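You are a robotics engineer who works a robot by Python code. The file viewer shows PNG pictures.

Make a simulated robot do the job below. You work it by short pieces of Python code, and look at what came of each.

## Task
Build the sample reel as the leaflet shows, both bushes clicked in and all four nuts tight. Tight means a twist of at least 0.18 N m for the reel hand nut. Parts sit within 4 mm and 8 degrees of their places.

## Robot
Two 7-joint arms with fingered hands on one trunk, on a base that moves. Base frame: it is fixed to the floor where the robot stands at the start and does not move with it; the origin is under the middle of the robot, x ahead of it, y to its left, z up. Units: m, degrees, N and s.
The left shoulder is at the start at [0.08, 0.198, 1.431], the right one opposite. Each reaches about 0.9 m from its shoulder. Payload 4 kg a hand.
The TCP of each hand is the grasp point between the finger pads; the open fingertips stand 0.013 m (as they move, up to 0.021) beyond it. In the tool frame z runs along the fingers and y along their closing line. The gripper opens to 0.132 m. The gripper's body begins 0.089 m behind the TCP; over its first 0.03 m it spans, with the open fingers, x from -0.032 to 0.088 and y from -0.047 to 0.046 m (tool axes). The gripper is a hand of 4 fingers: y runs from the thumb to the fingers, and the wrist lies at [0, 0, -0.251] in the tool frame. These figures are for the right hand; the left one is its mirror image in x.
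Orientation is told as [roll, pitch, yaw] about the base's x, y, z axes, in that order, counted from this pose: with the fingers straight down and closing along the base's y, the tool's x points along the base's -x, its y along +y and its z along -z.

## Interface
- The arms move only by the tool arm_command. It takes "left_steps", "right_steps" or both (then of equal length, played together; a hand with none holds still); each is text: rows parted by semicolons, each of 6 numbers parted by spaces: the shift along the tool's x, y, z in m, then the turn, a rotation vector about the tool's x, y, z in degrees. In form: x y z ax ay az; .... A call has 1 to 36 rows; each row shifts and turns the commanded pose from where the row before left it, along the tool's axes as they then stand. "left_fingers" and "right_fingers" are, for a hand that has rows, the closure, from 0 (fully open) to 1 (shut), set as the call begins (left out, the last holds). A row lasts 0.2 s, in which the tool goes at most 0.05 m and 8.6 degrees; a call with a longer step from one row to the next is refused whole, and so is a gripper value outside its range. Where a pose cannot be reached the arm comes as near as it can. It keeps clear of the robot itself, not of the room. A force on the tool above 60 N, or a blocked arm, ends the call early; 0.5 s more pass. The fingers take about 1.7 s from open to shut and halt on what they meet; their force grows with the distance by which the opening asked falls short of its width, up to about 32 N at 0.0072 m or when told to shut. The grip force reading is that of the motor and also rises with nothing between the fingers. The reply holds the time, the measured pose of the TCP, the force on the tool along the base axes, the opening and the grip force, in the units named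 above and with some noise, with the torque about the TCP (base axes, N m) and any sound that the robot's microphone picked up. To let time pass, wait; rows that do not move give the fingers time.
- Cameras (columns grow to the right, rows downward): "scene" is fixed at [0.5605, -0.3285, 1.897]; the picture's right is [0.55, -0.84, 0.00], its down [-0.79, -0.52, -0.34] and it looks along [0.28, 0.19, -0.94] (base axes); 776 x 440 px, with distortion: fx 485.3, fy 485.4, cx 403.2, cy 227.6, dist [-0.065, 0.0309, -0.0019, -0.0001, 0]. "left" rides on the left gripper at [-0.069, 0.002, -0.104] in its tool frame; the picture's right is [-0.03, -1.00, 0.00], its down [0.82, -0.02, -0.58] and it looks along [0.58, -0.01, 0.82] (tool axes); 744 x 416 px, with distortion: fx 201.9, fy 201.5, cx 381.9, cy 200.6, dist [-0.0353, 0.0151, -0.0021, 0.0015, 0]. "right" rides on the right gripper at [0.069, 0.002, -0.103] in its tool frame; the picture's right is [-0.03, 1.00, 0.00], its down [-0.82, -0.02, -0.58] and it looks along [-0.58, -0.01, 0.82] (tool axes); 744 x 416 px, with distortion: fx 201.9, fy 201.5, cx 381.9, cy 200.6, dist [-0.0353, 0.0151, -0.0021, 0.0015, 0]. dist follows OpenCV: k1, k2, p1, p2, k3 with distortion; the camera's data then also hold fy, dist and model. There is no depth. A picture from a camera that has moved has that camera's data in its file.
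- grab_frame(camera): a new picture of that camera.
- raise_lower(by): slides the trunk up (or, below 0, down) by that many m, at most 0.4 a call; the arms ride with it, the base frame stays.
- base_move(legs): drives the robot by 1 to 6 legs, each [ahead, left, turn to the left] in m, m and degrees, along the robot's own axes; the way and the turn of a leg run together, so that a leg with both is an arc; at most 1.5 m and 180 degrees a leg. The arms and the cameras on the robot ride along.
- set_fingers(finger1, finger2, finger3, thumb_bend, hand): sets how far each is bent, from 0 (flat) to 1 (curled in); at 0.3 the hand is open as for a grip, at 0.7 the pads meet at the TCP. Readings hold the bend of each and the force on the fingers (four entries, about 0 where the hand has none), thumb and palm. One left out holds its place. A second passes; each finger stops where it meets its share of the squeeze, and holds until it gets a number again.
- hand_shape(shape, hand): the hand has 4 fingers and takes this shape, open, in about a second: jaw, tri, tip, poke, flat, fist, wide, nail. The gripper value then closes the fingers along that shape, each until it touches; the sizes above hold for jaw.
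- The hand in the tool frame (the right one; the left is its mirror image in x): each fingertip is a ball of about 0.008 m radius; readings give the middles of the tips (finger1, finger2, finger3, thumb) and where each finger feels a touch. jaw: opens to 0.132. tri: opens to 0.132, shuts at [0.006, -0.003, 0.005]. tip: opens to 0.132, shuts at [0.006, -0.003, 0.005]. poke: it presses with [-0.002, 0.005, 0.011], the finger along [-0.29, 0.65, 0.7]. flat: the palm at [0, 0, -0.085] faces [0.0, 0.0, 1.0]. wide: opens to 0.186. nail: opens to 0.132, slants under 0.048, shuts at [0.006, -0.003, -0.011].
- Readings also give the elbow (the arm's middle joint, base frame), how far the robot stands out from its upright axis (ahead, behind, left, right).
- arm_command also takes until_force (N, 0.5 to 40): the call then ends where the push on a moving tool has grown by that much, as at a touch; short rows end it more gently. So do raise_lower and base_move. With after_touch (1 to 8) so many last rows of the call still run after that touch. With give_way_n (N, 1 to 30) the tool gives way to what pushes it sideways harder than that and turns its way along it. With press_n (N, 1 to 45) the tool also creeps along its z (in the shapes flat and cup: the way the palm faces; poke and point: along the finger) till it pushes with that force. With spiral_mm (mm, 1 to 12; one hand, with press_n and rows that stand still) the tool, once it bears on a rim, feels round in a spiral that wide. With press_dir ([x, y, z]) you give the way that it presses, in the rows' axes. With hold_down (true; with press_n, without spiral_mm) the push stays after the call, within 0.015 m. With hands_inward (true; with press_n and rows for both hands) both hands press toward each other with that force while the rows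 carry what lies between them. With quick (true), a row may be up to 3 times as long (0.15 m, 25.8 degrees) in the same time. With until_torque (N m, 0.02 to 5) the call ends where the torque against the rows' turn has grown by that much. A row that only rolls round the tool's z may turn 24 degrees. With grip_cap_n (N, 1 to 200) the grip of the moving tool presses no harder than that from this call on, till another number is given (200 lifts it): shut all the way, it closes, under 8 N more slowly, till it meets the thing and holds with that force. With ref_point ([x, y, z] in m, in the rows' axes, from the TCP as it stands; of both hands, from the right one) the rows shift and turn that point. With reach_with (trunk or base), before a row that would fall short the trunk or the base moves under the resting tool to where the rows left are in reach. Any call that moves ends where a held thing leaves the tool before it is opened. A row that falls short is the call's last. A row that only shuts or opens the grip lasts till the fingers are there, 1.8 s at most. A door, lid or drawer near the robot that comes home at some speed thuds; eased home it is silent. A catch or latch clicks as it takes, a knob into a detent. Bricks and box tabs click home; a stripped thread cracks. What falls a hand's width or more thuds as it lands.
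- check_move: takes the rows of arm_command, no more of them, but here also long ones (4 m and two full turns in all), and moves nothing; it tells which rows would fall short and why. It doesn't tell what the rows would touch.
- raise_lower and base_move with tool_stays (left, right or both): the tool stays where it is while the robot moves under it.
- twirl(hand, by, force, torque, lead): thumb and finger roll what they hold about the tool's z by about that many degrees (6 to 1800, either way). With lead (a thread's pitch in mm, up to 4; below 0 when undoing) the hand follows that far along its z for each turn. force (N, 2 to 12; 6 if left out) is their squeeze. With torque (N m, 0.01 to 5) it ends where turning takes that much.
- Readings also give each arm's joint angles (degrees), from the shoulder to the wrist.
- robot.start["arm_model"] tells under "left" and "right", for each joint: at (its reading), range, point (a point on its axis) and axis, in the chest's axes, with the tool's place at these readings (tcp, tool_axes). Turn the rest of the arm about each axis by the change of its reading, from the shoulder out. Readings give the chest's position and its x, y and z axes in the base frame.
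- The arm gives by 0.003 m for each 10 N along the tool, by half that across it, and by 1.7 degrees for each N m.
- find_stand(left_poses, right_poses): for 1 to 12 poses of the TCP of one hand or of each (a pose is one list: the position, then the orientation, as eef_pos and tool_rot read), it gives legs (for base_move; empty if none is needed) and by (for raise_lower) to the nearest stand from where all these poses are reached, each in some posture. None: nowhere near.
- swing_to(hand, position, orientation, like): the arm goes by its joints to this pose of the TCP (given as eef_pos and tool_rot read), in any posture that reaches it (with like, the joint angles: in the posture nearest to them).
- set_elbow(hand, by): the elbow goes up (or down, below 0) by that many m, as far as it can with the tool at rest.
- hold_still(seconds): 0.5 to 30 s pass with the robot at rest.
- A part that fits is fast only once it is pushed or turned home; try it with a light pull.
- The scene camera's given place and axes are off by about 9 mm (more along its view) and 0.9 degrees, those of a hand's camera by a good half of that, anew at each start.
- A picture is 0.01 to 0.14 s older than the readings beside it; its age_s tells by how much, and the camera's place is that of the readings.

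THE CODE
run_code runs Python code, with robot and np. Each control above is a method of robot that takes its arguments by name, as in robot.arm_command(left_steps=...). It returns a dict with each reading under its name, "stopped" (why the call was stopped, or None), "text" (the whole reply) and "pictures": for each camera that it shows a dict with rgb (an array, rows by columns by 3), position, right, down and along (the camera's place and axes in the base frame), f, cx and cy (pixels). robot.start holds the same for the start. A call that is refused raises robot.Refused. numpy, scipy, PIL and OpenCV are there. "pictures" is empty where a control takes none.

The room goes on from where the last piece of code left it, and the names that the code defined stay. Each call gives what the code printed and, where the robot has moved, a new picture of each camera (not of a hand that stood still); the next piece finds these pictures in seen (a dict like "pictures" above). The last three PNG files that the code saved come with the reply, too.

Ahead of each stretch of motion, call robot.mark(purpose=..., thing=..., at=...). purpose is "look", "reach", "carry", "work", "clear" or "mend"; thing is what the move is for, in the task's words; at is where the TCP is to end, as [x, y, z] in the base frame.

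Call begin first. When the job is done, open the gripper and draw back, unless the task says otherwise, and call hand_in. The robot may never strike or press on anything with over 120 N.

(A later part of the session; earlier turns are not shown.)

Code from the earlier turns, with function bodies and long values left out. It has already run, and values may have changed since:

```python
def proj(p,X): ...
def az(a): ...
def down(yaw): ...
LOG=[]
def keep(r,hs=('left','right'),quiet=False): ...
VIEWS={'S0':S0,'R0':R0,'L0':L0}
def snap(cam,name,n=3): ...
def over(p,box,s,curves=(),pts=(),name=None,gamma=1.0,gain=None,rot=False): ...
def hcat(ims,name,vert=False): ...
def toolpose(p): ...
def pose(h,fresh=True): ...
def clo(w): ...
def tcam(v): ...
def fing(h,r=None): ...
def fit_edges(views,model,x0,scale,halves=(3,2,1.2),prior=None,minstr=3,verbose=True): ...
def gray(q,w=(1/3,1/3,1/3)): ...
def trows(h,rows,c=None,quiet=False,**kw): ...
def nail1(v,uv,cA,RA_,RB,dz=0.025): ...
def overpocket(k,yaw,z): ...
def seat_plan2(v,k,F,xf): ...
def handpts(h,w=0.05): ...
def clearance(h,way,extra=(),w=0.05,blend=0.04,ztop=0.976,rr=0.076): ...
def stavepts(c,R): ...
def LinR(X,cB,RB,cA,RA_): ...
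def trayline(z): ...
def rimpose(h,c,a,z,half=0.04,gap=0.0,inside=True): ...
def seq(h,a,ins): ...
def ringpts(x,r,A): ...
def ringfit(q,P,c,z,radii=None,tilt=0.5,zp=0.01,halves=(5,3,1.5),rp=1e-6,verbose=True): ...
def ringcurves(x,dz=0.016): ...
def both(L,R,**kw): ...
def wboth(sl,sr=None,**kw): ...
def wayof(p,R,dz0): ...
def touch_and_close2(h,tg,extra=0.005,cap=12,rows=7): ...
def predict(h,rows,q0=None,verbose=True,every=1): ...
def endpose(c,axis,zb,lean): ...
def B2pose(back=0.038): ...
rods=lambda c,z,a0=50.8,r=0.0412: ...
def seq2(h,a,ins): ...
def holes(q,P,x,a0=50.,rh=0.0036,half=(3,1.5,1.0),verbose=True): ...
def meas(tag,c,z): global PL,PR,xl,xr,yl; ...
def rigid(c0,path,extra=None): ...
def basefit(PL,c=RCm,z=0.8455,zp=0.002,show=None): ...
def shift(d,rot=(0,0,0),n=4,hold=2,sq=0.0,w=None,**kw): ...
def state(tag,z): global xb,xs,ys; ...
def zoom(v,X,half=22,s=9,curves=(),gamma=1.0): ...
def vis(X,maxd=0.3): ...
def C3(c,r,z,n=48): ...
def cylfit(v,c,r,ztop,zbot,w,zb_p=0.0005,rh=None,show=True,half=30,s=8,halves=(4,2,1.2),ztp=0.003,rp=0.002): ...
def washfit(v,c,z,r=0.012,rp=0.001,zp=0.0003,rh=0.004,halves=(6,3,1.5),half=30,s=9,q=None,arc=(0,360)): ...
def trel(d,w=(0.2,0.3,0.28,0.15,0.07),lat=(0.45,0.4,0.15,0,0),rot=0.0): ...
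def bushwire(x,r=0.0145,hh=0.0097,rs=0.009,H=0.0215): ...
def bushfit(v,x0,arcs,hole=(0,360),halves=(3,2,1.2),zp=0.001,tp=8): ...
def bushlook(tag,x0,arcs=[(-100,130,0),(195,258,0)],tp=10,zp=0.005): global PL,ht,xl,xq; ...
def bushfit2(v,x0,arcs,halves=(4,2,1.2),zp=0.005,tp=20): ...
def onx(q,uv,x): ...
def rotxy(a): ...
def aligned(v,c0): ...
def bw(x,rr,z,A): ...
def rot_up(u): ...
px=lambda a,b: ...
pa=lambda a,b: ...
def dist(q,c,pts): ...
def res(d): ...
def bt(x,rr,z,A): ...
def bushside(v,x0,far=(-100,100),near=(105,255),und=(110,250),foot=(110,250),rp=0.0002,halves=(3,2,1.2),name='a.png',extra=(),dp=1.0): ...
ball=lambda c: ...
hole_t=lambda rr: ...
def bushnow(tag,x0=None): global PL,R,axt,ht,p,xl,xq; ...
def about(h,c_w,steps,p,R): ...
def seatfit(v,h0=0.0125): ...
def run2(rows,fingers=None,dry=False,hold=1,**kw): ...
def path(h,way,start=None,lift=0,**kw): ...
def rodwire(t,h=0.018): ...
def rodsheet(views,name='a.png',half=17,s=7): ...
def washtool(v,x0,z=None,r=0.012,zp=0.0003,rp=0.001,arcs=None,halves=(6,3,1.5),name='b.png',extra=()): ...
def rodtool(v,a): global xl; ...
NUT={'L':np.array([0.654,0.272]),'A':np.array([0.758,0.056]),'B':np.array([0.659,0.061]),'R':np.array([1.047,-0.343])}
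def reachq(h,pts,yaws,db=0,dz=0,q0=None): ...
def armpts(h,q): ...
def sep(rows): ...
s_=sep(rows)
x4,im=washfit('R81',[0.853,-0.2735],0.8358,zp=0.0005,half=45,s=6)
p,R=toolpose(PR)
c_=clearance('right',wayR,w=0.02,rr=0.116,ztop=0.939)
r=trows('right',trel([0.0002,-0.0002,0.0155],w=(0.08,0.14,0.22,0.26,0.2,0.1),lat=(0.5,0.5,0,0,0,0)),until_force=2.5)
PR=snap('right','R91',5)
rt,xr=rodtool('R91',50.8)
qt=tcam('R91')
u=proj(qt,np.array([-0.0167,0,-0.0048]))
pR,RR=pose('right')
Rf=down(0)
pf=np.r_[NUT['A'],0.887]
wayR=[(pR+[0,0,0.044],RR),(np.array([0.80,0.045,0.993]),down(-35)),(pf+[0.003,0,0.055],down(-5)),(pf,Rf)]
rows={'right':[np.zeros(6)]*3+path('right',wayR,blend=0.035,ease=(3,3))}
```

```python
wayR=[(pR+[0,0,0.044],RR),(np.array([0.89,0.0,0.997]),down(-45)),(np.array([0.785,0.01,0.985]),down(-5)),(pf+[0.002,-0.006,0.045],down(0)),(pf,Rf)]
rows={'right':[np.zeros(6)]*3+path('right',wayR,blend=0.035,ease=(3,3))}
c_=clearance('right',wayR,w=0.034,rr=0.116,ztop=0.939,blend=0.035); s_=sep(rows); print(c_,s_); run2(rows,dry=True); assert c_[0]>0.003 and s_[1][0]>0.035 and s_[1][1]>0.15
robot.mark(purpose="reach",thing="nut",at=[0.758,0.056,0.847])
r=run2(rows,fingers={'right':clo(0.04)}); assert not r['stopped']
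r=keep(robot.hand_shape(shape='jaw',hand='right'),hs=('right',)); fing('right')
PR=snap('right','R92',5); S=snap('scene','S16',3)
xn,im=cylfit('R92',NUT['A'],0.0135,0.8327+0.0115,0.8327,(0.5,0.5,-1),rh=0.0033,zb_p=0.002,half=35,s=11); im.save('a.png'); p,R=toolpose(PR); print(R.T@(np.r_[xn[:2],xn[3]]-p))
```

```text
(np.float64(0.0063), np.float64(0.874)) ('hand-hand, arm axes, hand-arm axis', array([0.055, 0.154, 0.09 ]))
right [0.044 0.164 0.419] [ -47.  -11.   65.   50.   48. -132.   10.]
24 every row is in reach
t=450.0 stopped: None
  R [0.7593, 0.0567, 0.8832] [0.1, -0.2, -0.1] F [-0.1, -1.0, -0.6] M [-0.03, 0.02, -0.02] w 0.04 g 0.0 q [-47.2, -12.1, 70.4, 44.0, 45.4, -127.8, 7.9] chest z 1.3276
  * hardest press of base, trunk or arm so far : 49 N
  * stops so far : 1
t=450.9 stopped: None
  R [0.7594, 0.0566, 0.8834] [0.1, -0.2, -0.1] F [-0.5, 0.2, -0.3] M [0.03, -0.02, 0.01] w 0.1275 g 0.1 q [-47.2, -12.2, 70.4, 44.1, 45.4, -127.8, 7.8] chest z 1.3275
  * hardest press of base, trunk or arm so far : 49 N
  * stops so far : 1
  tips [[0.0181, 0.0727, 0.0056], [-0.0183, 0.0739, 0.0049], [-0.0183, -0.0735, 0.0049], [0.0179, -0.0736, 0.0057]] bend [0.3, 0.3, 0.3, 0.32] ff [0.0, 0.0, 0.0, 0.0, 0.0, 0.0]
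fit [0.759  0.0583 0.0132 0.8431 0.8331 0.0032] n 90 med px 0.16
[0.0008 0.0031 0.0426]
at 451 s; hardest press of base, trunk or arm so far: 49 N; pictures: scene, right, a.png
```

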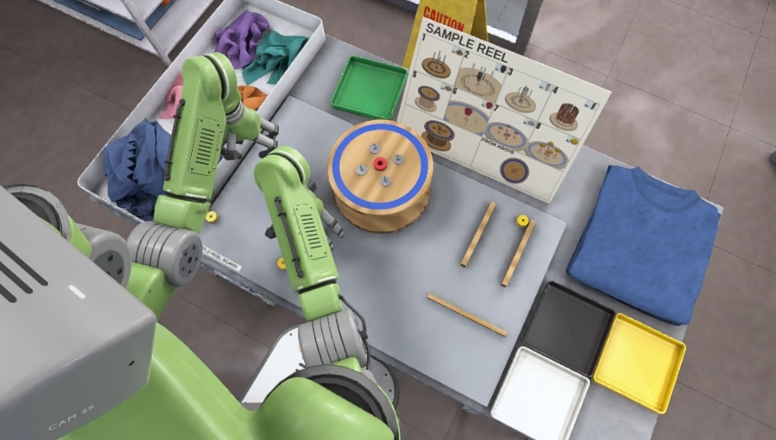

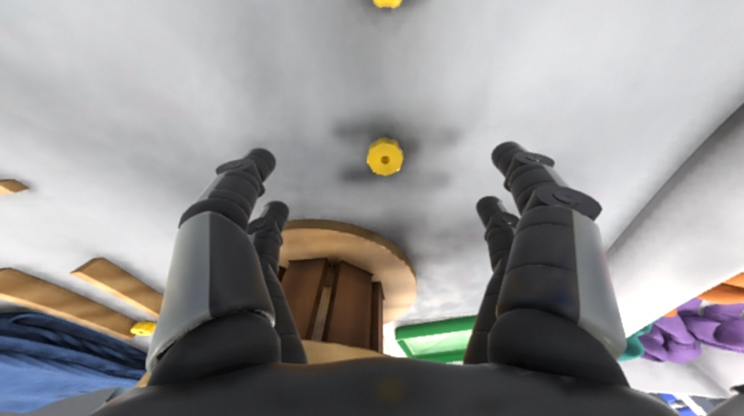

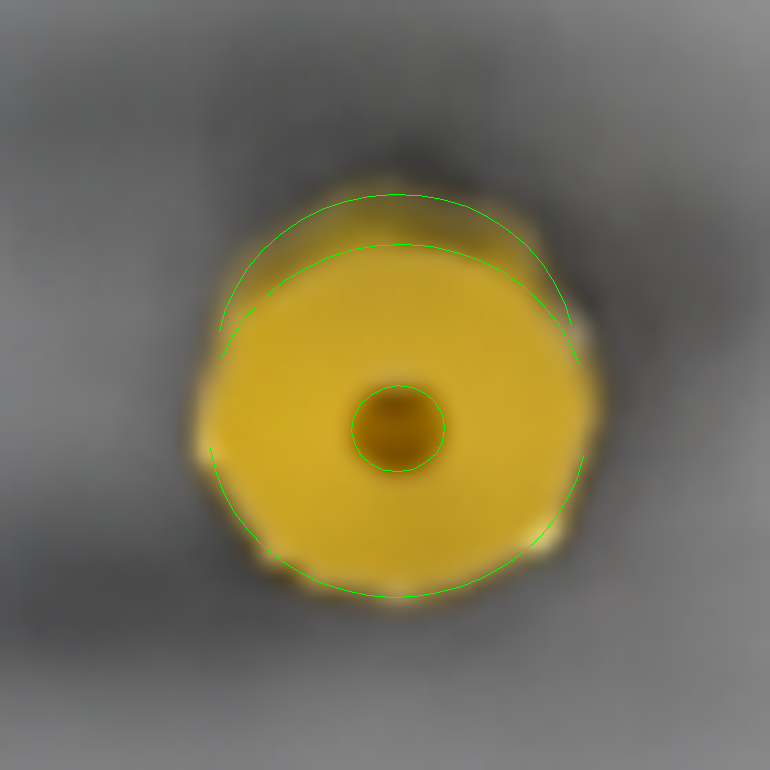

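```python
def nuttool(v,x0,zp=0.003,rp=0.0002,arcs=((100,261),),name='a.png',extra=(),halves=(4,2,1.2),hp=0.002,show=True,bottom=True):
    """nut in the tool frame: top centre, r, height, hole r; angles count from the camera's side"""
    qt=tcam(v); P=VIEWS[v]; a0=0 if P['cam']=='right' else 180
    f=lambda x,rr,dz,A:np.array([x[:3]+[0,0,dz]+rr*az(a0+a) for a in A])
    def m(x,vi):
        if vi==0: return [(f(x,x[3],0,np.arange(a,b,5.)),0) for a,b in arcs]+([(f(x,x[3],x[4],np.arange(-bottom_,bottom_+1,5.)),0)] if bottom else [])
        return [(f(x,x[5],0,np.arange(0,360,15.)),0)]+([(f(x,x[3],0,np.arange(-bottom_,bottom_+1,5.)),0)] if bottom else [])
    bottom_=60 if bottom is True else bottom
    x=fit_edges([(qt,gray(P,(0.5,0.5,-1))),(qt,gray(P,(0.4,0.6,0)))],m,np.r_[x0[:3],0.0132,0.011,0.0033],[.001]*6,halves=halves,prior=[.01,.01,zp,rp,hp,.0005],minstr=2)
    u=proj(qt,x[:3])
    if show: over(qt,(u[0]-42,u[1]-42,u[0]+42,u[1]+38),10,[c for vi in(0,1) for c,s_ in m(x,vi)]+list(extra),name=name)
    return x
r=trows('right',trel([0.0008,0.0030,0.033],w=(0.08,0.14,0.19,0.2,0.18,0.13,0.08),lat=(0.3,0.3,0.25,0.15,0,0,0))+[np.zeros(6)],c=clo(0.022)); assert not r['stopped']
PR=snap('right','R93',5); xn=nuttool('R93',[0,0,0.009],arcs=((95,125),(165,196),(235,266)),bottom=20); print(xn)
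```

```text
t=453.0 stopped: None
  R [0.758, 0.0585, 0.8505] [0.2, -0.2, -0.1] F [-0.5, 0.0, 0.8] M [0.04, 0.02, 0.03] w 0.0266 g 2.0 q [-47.6, -10.6, 64.9, 44.1, 41.6, -121.5, 4.5] chest z 1.3275
  * hardest press of base, trunk or arm so far : 49 N
  * stops so far : 1
  tips [[0.0177, 0.0187, 0.005], [-0.0181, 0.0182, 0.0051], [-0.0178, -0.0184, 0.005], [0.0179, -0.0233, 0.0056]] bend [0.64, 0.64, 0.64, 0.61] ff [0.0, 0.1, 0.1, 0.0, 0.0, 0.0]
fit [-0.0015 -0.0001  0.0092  0.0132  0.0114  0.0032] n 68 med px 0.08
[-0.0015 -0.0001  0.0092  0.0132  0.0114  0.0032]
at 453 s; hardest press of base, trunk or arm so far: 49 N; pictures: scene, right, a.png
```

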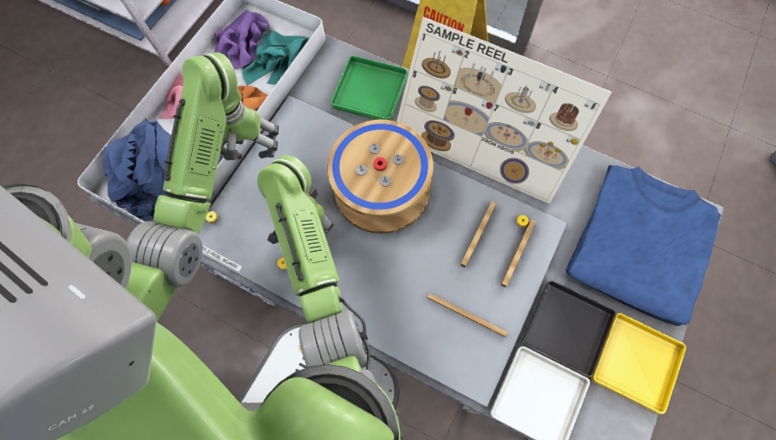

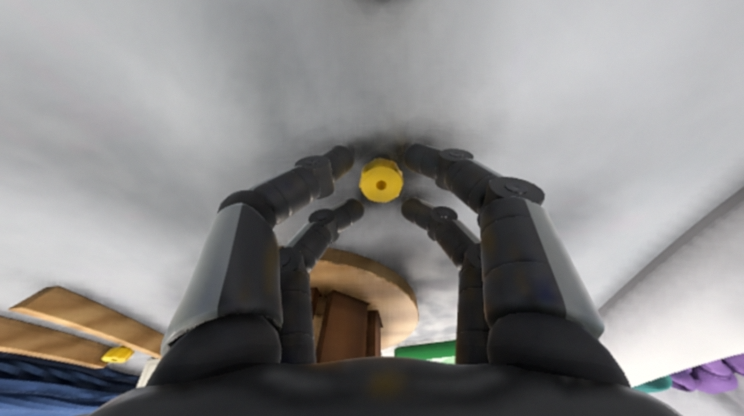

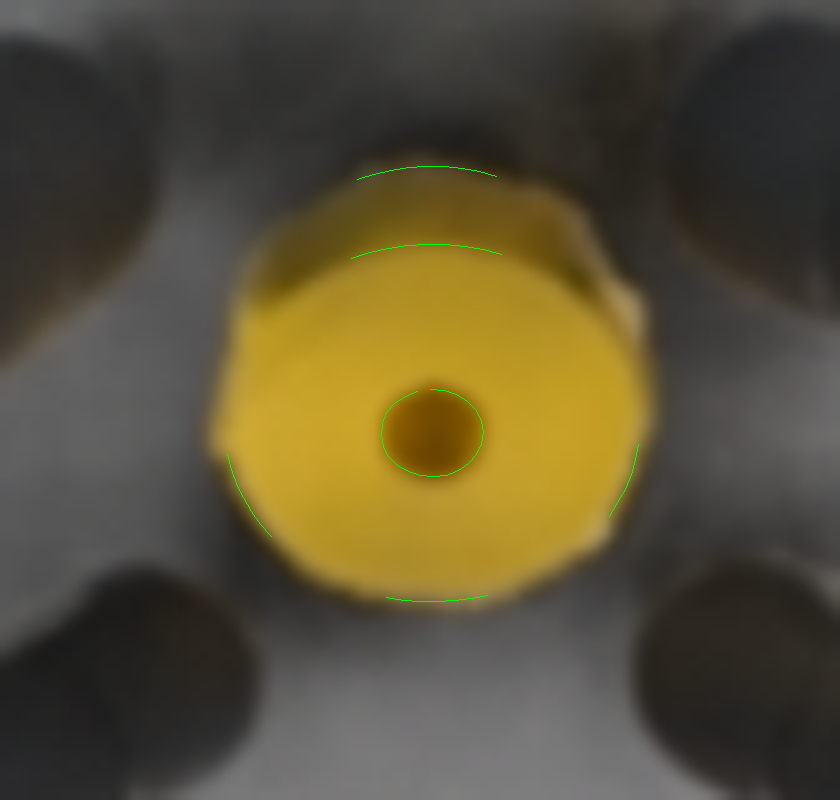

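```python
r=trows('right',[np.array([-0.0005,0,0.002,0,0,0]),np.array([0,0,0.0015,0,0,0]),np.zeros(6),np.zeros(6)],press_n=1.5); fing('right'); assert not r['stopped']
PR=snap('right','R94',5); xn=nuttool('R94',[-0.0005,0,0.005],arcs=((95,125),(165,196),(235,266)),bottom=20); print(xn)
```

```text
t=454.3 stopped: None
  R [0.758, 0.0587, 0.8463] [0.1, -0.2, -0.1] F [-1.4, -0.1, 2.0] M [0.02, -0.05, -0.02] w 0.0224 g 0.1 q [-47.5, -10.3, 64.1, 44.0, 41.1, -120.6, 3.8] chest z 1.3275
  * right_mean force : [-0.73, -0.29, 2.21]
  * right_touch : [None, [-0.0152, 0.0171, 0.014], [-0.0172, -0.0175, 0.0134], None]
  * hardest press of base, trunk or arm so far : 49 N
  * stops so far : 1
  tips [[0.0177, 0.0187, 0.005], [-0.0181, 0.0182, 0.0051], [-0.0174, -0.019, 0.0046], [0.018, -0.0195, 0.0048]] bend [0.64, 0.64, 0.63, 0.63] ff [0.3, 0.2, 1.2, 0.1, 0.1, 0.0]
fit [-0.0011  0.0002  0.0044  0.0132  0.0118  0.0032] n 68 med px 0.12
[-0.0011  0.0002  0.0044  0.0132  0.0118  0.0032]
at 454 s; hardest press of base, trunk or arm so far: 49 N; pictures: scene, right, a.png
```

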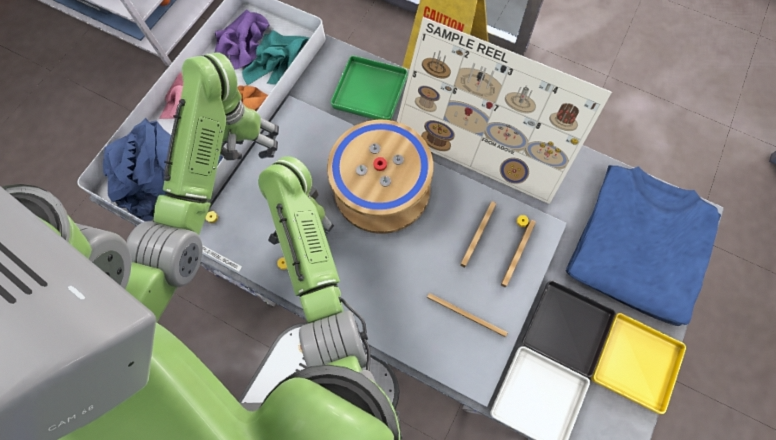

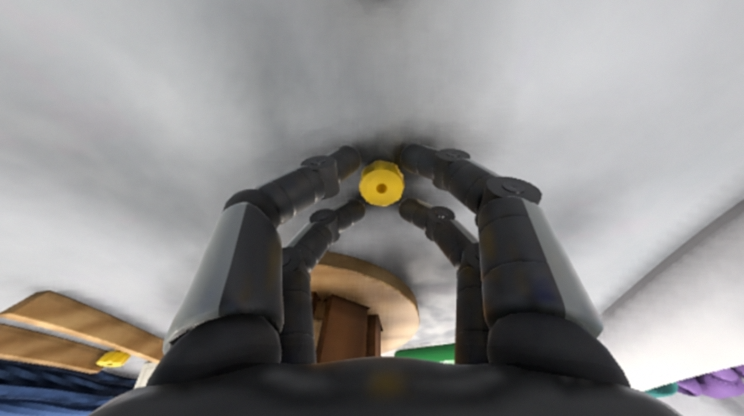

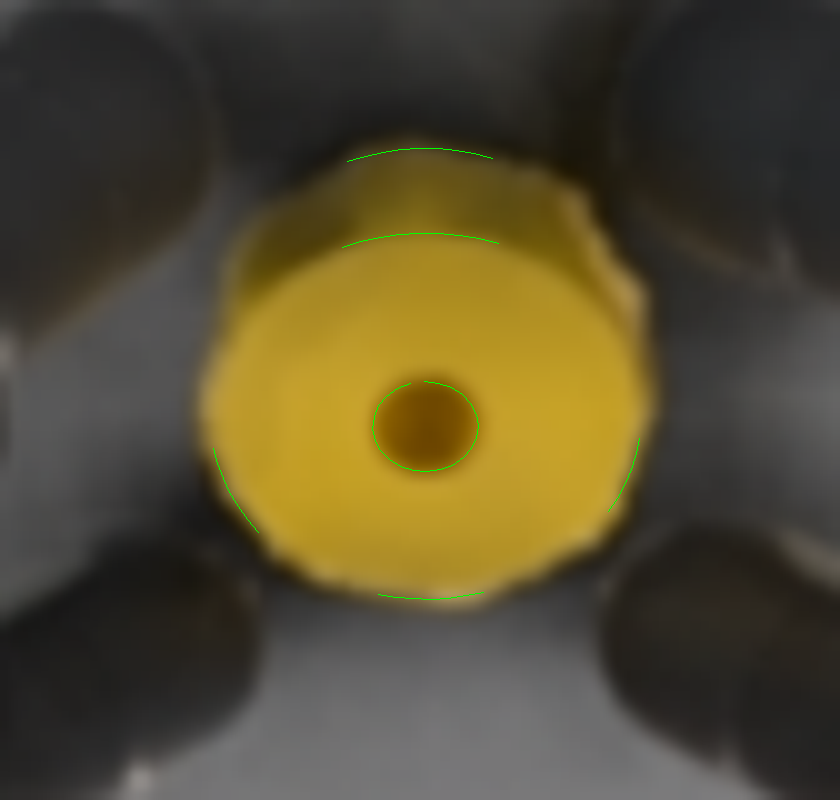

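```python
r=trows('right',[np.zeros(6)]*3,c=clo(0.0015),grip_cap_n=20); assert not r['stopped']
PR=snap('right','R95',5); qt=tcam('R95'); u=proj(qt,np.array([0,0,0.003])); over(qt,(u[0]-50,u[1]-45,u[0]+50,u[1]+40),9,name='a.png')
```

```text
t=456.0 stopped: None
  R [0.7578, 0.0586, 0.8458] [0.1, -0.2, -0.1] F [0.0, -0.2, 0.7] M [0.0, 0.0, 0.05] w 0.0 g 20.1 q [-47.5, -10.3, 64.1, 44.0, 41.1, -120.6, 3.9] chest z 1.3275
  * right_mean force : [-0.41, -0.96, 2.86]
  * hardest press of base, trunk or arm so far : 49 N
  * stops so far : 1
  tips [[0.0185, 0.0031, 0.003], [-0.0189, 0.0012, 0.0043], [-0.0175, -0.0028, 0.0025], [0.019, -0.0034, 0.0046]] bend [0.72, 0.73, 0.72, 0.7] ff [0.0, 0.0, 0.1, 0.0, 0.0, 0.0]
at 456 s; hardest press of base, trunk or arm so far: 49 N; pictures: scene, right, a.png
```

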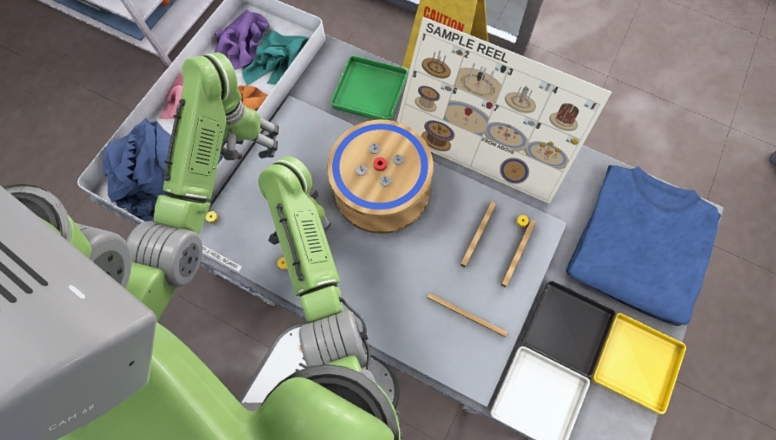

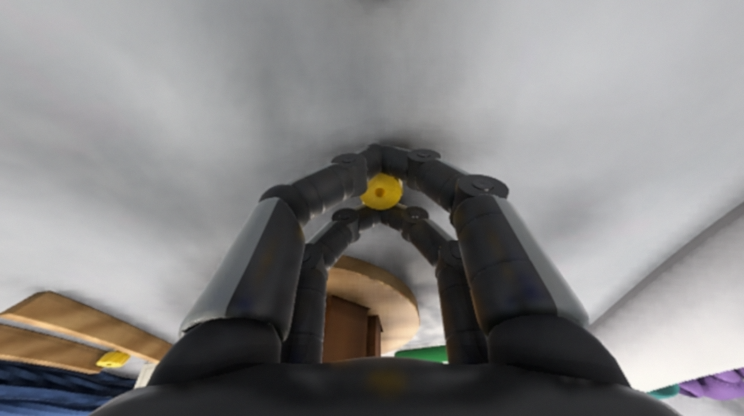

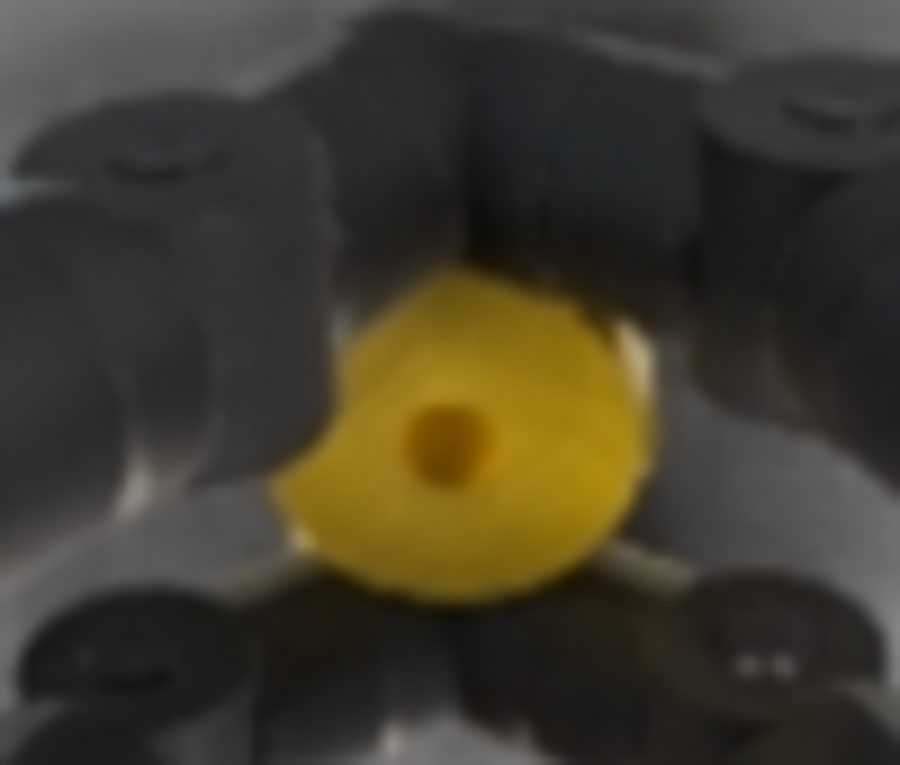

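```python
r=trows('right',[np.array([0,0,-0.002,0,0,0]),np.array([0,0,-0.004,0,0,0]),np.zeros(6)],grip_cap_n=10); fing('right'); assert not r['stopped']
PR=snap('right','R96',5); qt=tcam('R96'); u=proj(qt,np.array([0,0,0.0])); 
hcat([over(qt,(u[0]-35,u[1]-35,u[0]+35,u[1]+35),9,c_,gamma=0.7) for c_ in([C3([0,0],0.013,-0.001,36),C3([0,0],0.0033,-0.001,36),C3([0,0],0.013,0.0105,36)],[])],'a.png')
```

```text
t=457.0 stopped: None
  R [0.7583, 0.0588, 0.8523] [0.1, -0.2, -0.1] F [-0.2, 0.2, -0.1] M [-0.02, -0.03, 0.03] w 0.0 g 10.5 q [-47.6, -10.7, 65.2, 44.1, 41.7, -121.7, 4.5] chest z 1.3275
  * hardest press of base, trunk or arm so far : 49 N
  * stops so far : 1
  tips [[0.0175, 0.0015, 0.0039], [-0.0182, 0.0006, 0.0032], [-0.0181, -0.0057, 0.0046], [0.0185, -0.0027, 0.0054]] bend [0.73, 0.74, 0.71, 0.7] ff [0.1, 0.0, 0.0, 0.1, 0.1, 0.0]
at 457 s; hardest press of base, trunk or arm so far: 49 N; pictures: scene, right, a.png
```

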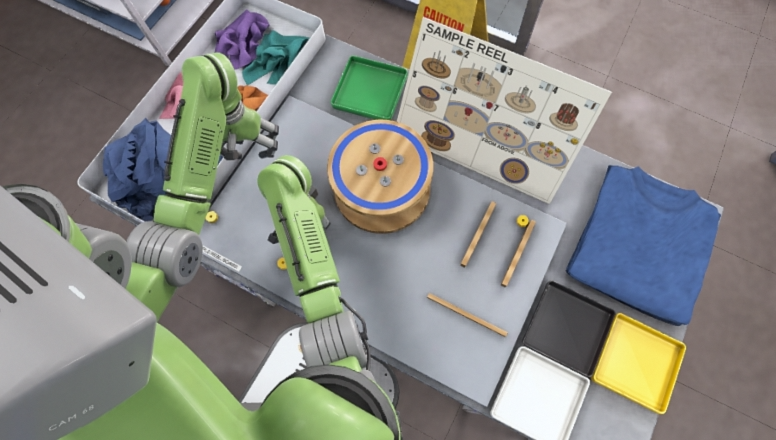

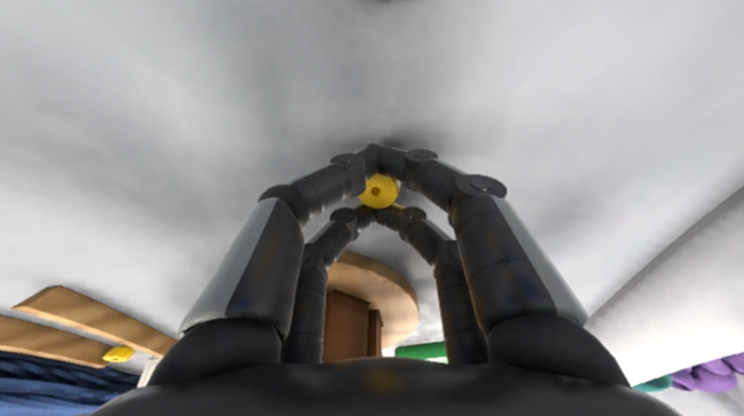

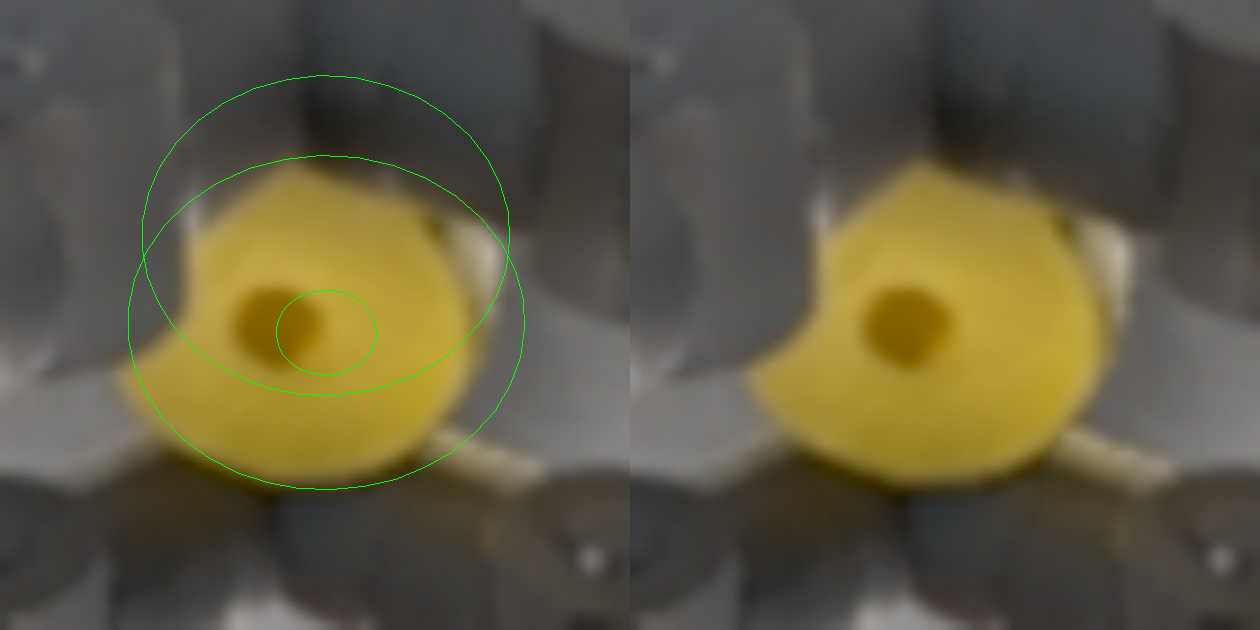

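```python
for i,r in enumerate(LOG):
    if 334<r['clock']<356: print(i,r['clock'],r['left_grip_width'],r['left_gripper_force'],r['left_bend'],r['left_finger forces'],np.round(np.array(r['left_fingertips'])*1000,1).tolist(),r.get('left_touch'))
```

```text
133 335.3 0.0291 0.0 [0.62, 0.62, 0.62, 0.61] [0.1, 0.1, 0.0, 0.0, 0.0, 0.1] [[-17.5, 22.0, 5.5], [17.9, 22.5, 4.6], [16.9, -22.2, 5.1], [-19.4, -22.3, 5.3]] None
134 336.7 0.0291 0.1 [0.62, 0.62, 0.62, 0.61] [0.1, 0.1, 0.0, 0.1, 0.0, 0.0] [[-17.5, 22.0, 5.5], [17.9, 22.5, 4.6], [16.9, -22.2, 5.1], [-19.4, -22.3, 5.3]] None
135 339.4 0.0 8.5 [0.72, 0.73, 0.72, 0.7] [21.2, 17.5, 15.3, 0.0, 0.0, 0.0] [[-17.9, 4.0, 3.3], [17.4, 1.8, 1.9], [17.8, -4.9, 4.1], [-19.9, -0.4, 2.9]] [[-0.0158, 0.0026, 0.003], [0.0152, 0.0007, 0.0019], [0.0156, -0.0019, 0.0026], None]
136 341.1 0.0036 0.0 [0.68, 0.68, 0.69, 0.69] [8.8, 8.5, 0.0, 0.1, 0.0, 0.0] [[-18.0, 10.2, 5.0], [17.6, 11.4, 5.4], [17.9, -10.2, 4.9], [-19.4, -10.0, 4.0]] [[-0.0128, 0.0091, 0.0053], [0.0122, 0.0088, 0.0061], None, None]
137 342.1 0.002 8.9 [0.69, 0.68, 0.71, 0.71] [9.3, 8.8, 0.6, 0.0, 0.0, 0.0] [[-18.0, 10.2, 5.0], [17.6, 11.4, 5.4], [18.0, -6.4, 4.2], [-18.9, -5.9, 5.2]] [[-0.0128, 0.009, 0.0056], [0.0125, 0.0087, 0.0066], [0.0114, -0.0028, 0.0043], None]
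138 345.4 0.002 7.9 [0.69, 0.68, 0.71, 0.71] [8.0, 7.4, 0.8, 0.0, 0.1, 0.1] [[-16.9, 9.8, 6.1], [17.6, 11.4, 5.4], [18.0, -6.4, 4.2], [-19.2, -5.8, 3.5]] [[-0.0134, 0.0088, 0.0058], [0.0132, 0.0094, 0.0064], [0.0123, -0.0025, 0.0048], None]
139 347.9 0.0012 3.5 [0.69, 0.67, 0.7, 0.71] [3.0, 2.7, 0.6, 0.0, 0.6, 0.1] [[-17.8, 10.1, 5.3], [17.5, 12.4, 6.5], [17.7, -8.7, 5.1], [-17.6, -6.1, 4.6]] [[-0.0133, 0.0097, 0.0036], [0.0161, 0.0124, 0.0079], [0.0135, -0.0036, 0.0043], [-0.0119, -0.0039, 0.0022]]
140 349.8 0.002 2.7 [0.68, 0.67, 0.71, 0.7] [2.3, 1.8, 1.8, 0.0, 0.0, 0.0] [[-18.3, 9.7, 5.8], [17.5, 12.4, 6.5], [18.0, -5.7, 3.3], [-18.8, -7.3, 4.4]] [[-0.0124, 0.0106, 0.0037], [0.0159, 0.0116, 0.0073], [0.0126, -0.0031, 0.0015], None]
141 350.8 0.0011 3.1 [0.69, 0.68, 0.71, 0.71] [1.6, 4.1, 0.6, 0.0, 0.3, 0.0] [[-18.3, 9.7, 5.8], [18.7, 11.3, 5.9], [18.0, -5.7, 3.3], [-18.6, -5.5, 3.5]] [[-0.0119, 0.0086, 0.0025], [0.0169, 0.0101, 0.0095], [0.0128, -0.0043, 0.001], [-0.0115, -0.0049, -0.0008]]
142 352.6 0.0008 1.0 [0.69, 0.68, 0.71, 0.71] [0.8, 0.8, 0.1, 0.1, 0.0, 0.0] [[-17.9, 10.2, 4.9], [18.0, 11.0, 7.5], [18.5, -6.3, 5.3], [-18.6, -5.5, 3.5]] [[-0.0113, 0.0089, 0.0026], [0.013, 0.0112, 0.0038], None, None]
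143 355.2 0.0301 0.0 [0.61, 0.61, 0.61, 0.61] [0.1, 0.0, 0.1, 0.0, 0.0, 0.0] [[-18.4, 22.5, 5.5], [17.7, 23.5, 5.3], [18.2, -22.4, 5.0], [-17.8, -22.2, 4.2]] None
at 457 s; hardest press of base, trunk or arm so far: 49 N; pictures: none, as the robot has not moved
```

```python
robot.mark(purpose="mend",thing="nut",at=[0.758,0.057,0.846])
r=trows('right',trel([0,0,0.0062],w=(0.3,0.4,0.3),lat=(0,0,0))); fing('right'); assert not r['stopped']
r=keep(robot.set_fingers(finger1=0.64,finger3=0.64,finger2=0.72,thumb_bend=0.70,hand='right'),hs=('right',)); fing('right')
PR=snap('right','R97',3); qt=tcam('R97'); u=proj(qt,np.array([0,0,0.003])); over(qt,(u[0]-50,u[1]-45,u[0]+50,u[1]+40),9,name='a.png',gamma=0.7)
```

```text
t=458.1 stopped: None
  R [0.7587, 0.0596, 0.8459] [0.2, -0.2, -0.1] F [0.9, -0.2, 1.2] M [0.02, -0.05, -0.01] w 0.0 g 9.3 q [-47.5, -10.3, 64.1, 43.9, 41.0, -120.4, 3.8] chest z 1.3276
  * right_touch : [None, [-0.0116, -0.0022, 0.0026], [-0.0142, -0.004, 0.007], None]
  * hardest press of base, trunk or arm so far : 49 N
  * stops so far : 1
  tips [[0.0179, 0.0029, 0.0042], [-0.0182, 0.0006, 0.0032], [-0.0181, -0.0057, 0.0046], [0.0189, -0.0027, 0.0043]] bend [0.72, 0.73, 0.71, 0.7] ff [0.0, 2.7, 5.2, 0.0, 0.0, 0.0]
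t=459.4 stopped: None
  R [0.7598, 0.0572, 0.8488] [0.1, -0.2, -0.1] F [2.2, -1.6, 5.9] M [-0.1, 0.06, 0.02] w 0.007 g 3.4 q [-47.4, -10.2, 64.3, 43.8, 41.2, -120.9, 3.9] chest z 1.3273
  * right_mean force : [0.5, 0.87, 3.11]
  * right_touch : [None, [-0.0122, 0.0011, 0.0036], None, [0.0177, -0.011, 0.015]]
  * hardest press of base, trunk or arm so far : 49 N
  * stops so far : 1
  tips [[0.0183, 0.014, 0.0051], [-0.0177, 0.0045, 0.0038], [-0.0174, -0.0161, 0.0052], [0.0185, -0.0075, 0.0067]] bend [0.67, 0.72, 0.65, 0.7] ff [0.0, 0.5, 0.1, 0.1, 5.7, 0.0]
at 460 s; hardest press of base, trunk or arm so far: 49 N; pictures: scene, right, a.png
```

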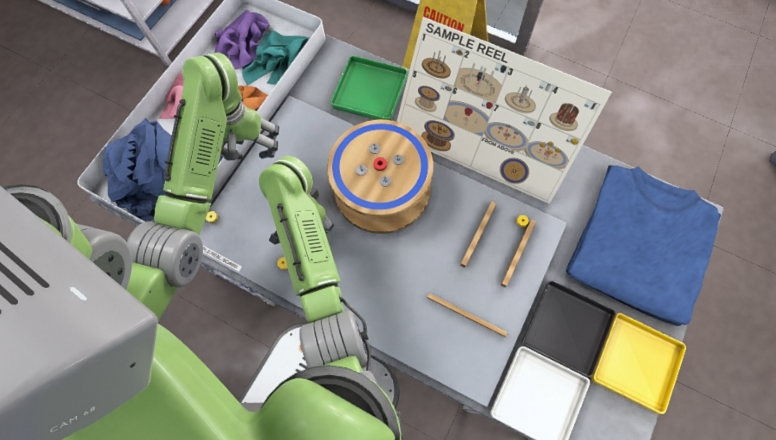

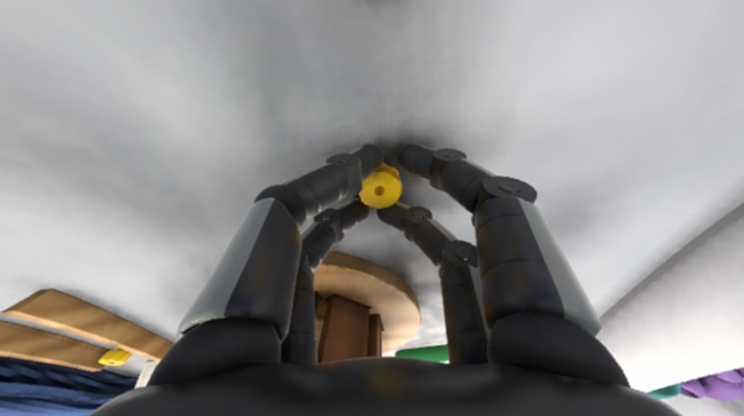

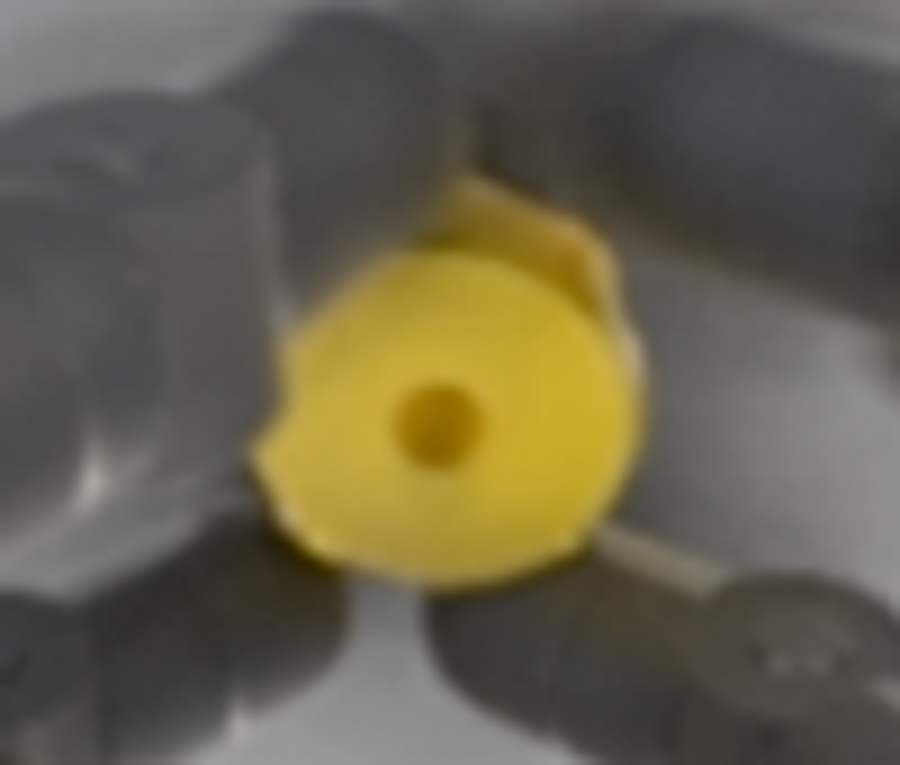

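```python
r=trows('right',[np.array([0,0,-0.0005,0,0,0]),np.zeros(6)],c=clo(0.018)); assert not r['stopped']
PR=snap('right','R98',5); xn=nuttool('R98',[0,-0.001,0.004],arcs=((95,120),(165,196),(240,266)),bottom=15,halves=(6,3,1.2)); print(xn)
```

```text
t=461.4 stopped: None
  R [0.7589, 0.0574, 0.8465] [0.0, -0.3, -0.2] F [-0.3, -1.2, 3.0] M [-0.08, -0.07, -0.04] w 0.0199 g 10.0 q [-47.5, -10.3, 64.3, 43.9, 41.0, -120.8, 4.0] chest z 1.3272
  * right_touch : [None, None, [-0.0169, -0.0209, 0.0143], None]
  * hardest press of base, trunk or arm so far : 49 N
  * stops so far : 1
  tips [[0.0178, 0.0191, 0.0051], [-0.0177, 0.0151, 0.0044], [-0.0178, -0.022, 0.0054], [0.0179, -0.017, 0.0047]] bend [0.63, 0.65, 0.62, 0.64] ff [0.1, 0.1, 2.4, 0.0, 0.0, 0.1]
fit [-0.0032  0.0004  0.0044  0.0132  0.0118  0.0032] n 62 med px 0.12
[-0.0032  0.0004  0.0044  0.0132  0.0118  0.0032]
at 461 s; hardest press of base, trunk or arm so far: 49 N; pictures: scene, right, a.png
```

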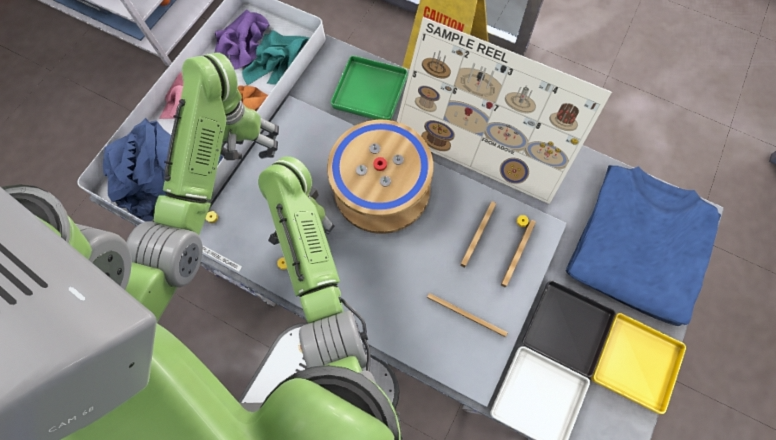

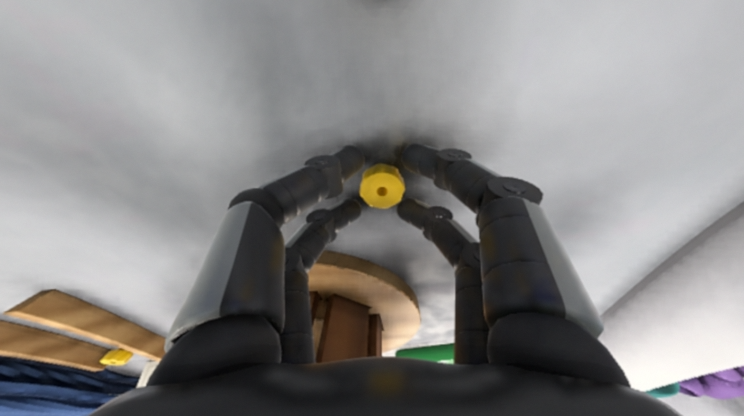

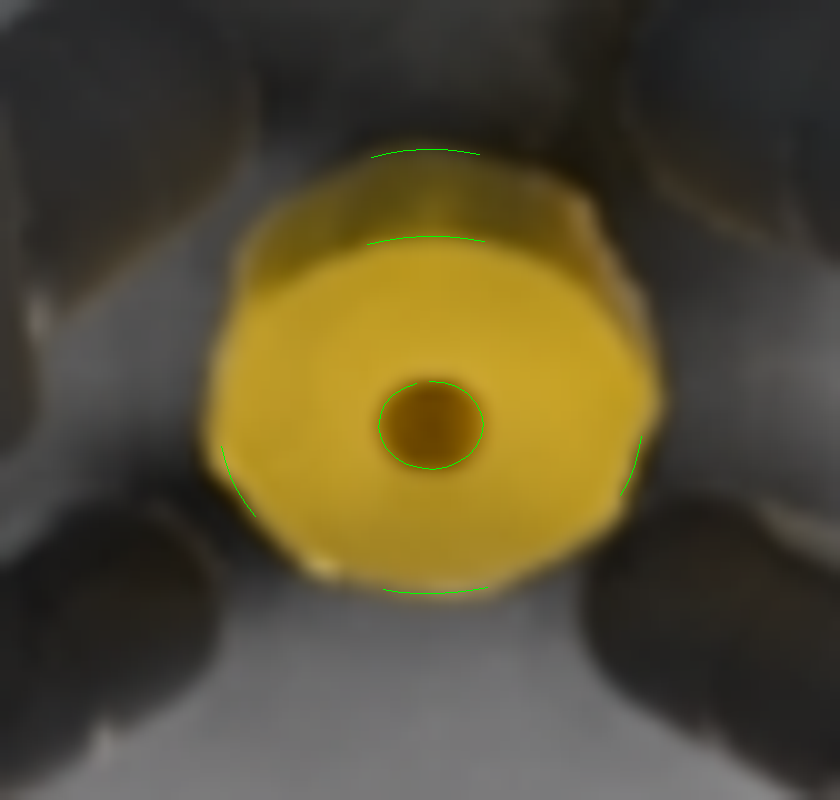

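```python
r=trows('right',[np.array([-0.001,0.0002,-0.0005,0,0,0]),np.array([-0.0007,0.0002,0,0,0,0])]); fing('right'); assert not r['stopped']
r=keep(robot.set_fingers(finger1=0.695,finger3=0.695,finger2=0.695,thumb_bend=0.695,hand='right'),hs=('right',)); fing('right')
PR=snap('right','R99',3); qt=tcam('R99'); u=proj(qt,np.array([0,0,0.003]))
hcat([over(qt,(u[0]-35,u[1]-35,u[0]+35,u[1]+35),9,c_,gamma=0.7) for c_ in([C3([0,0],0.013,0.0028,36),C3([0,0],0.0033,0.0028,36),C3([0,0],0.013,0.0143,36)],[])],'a.png')
```

```text
t=462.1 stopped: None
  R [0.7585, 0.0587, 0.8465] [0.1, -0.2, -0.1] F [-0.6, -0.6, 1.5] M [-0.03, 0.02, -0.01] w 0.0179 g 0.2 q [-47.4, -10.0, 64.0, 43.7, 41.0, -120.5, 3.7] chest z 1.3276
  * right_touch : [None, None, [-0.0161, -0.0148, 0.0145], [0.02, -0.0184, 0.0137]]
  * hardest press of base, trunk or arm so far : 49 N
  * stops so far : 1
  tips [[0.0181, 0.0159, 0.0046], [-0.0178, 0.0174, 0.0045], [-0.0187, -0.0163, 0.0057], [0.0179, -0.017, 0.0047]] bend [0.65, 0.65, 0.65, 0.65] ff [0.0, 0.0, 0.4, 0.0, 0.9, 0.1]
t=463.4 stopped: None
  R [0.7603, 0.0577, 0.847] [0.0, -0.2, -0.1] F [0.5, -1.4, 4.2] M [-0.07, 0.05, 0.02] w 0.0077 g 1.9 q [-47.4, -9.9, 64.1, 43.6, 41.2, -120.8, 3.8] chest z 1.3276
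  * right_mean force : [-0.48, -0.89, 2.94]
  * right_touch : [None, None, None, [0.0178, -0.015, 0.0152]]
  * hardest press of base, trunk or arm so far : 49 N
  * stops so far : 1
  tips [[0.0185, 0.0105, 0.0051], [-0.018, 0.0101, 0.0052], [-0.0183, -0.0078, 0.0047], [0.0186, -0.0129, 0.0064]] bend [0.69, 0.69, 0.7, 0.68] ff [0.2, 0.0, 0.2, 0.0, 3.4, 0.0]
at 464 s; hardest press of base, trunk or arm so far: 49 N; pictures: scene, right, a.png
```

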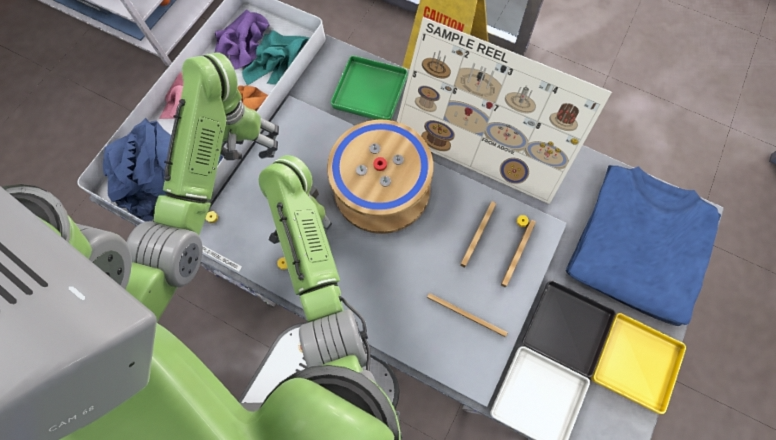

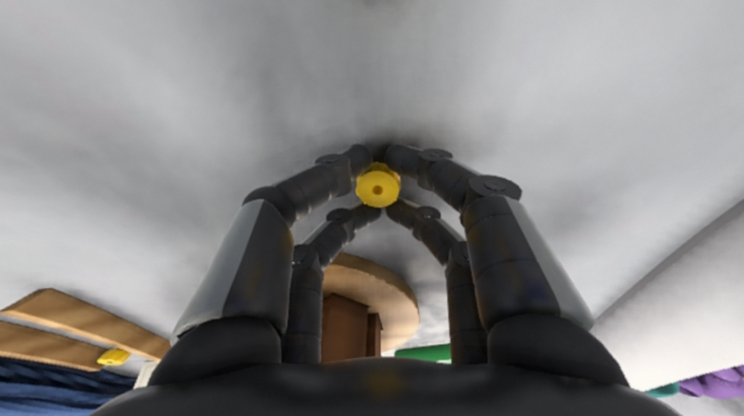

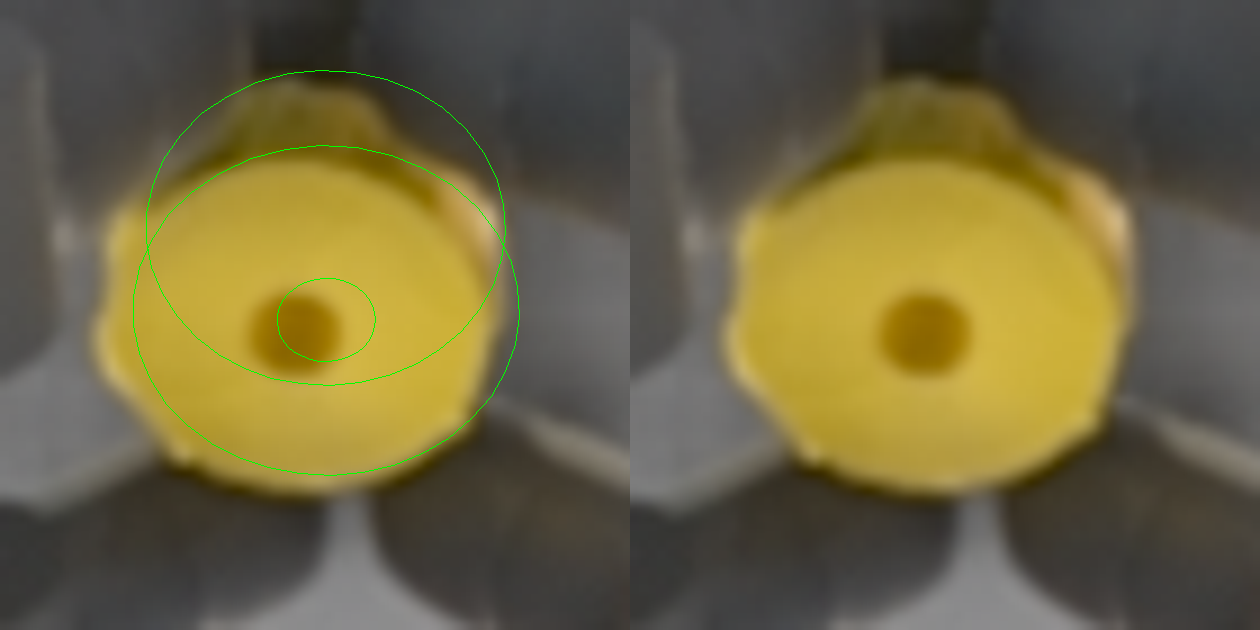

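```python
r=trows('right',[np.array([0,0,-0.001,0,0,0]),np.array([0,0,-0.0008,0,0,0])]+[np.zeros(6)]*3); fing('right'); assert not r['stopped']
def nutview(tag,h='right',z=0.0028,name='a.png',extra=()):
    P=snap(h,tag,5); qt=tcam(tag); u=proj(qt,np.array([0,0,0.003]))
    hcat([over(qt,(u[0]-35,u[1]-38,u[0]+35,u[1]+32),9,c_,gamma=0.7) for c_ in([C3([0,0],0.013,z,36),C3([0,0],0.0033,z,36),C3([0,0],0.013,z+0.0115,36)]+list(extra),[])],name)
nutview('R100')
```

```text
t=464.6 stopped: None
  R [0.7616, 0.0598, 0.8483] [0.1, -0.2, -0.1] F [-0.3, -0.9, 0.4] M [-0.02, 0.05, 0.0] w 0.0068 g 0.2 q [-47.4, -10.0, 64.3, 43.7, 41.2, -120.8, 3.9] chest z 1.3275
  * right_mean force : [0.1, 0.3, -0.5]
  * hardest press of base, trunk or arm so far : 49 N
  * stops so far : 1
  tips [[0.0185, 0.0105, 0.0051], [-0.018, 0.0101, 0.0052], [-0.0173, -0.0092, 0.0052], [0.0197, -0.0122, 0.0056]] bend [0.69, 0.69, 0.7, 0.69] ff [0.1, 0.0, 0.1, 0.1, 0.0, 0.0]
at 465 s; hardest press of base, trunk or arm so far: 49 N; pictures: scene, a.png
```

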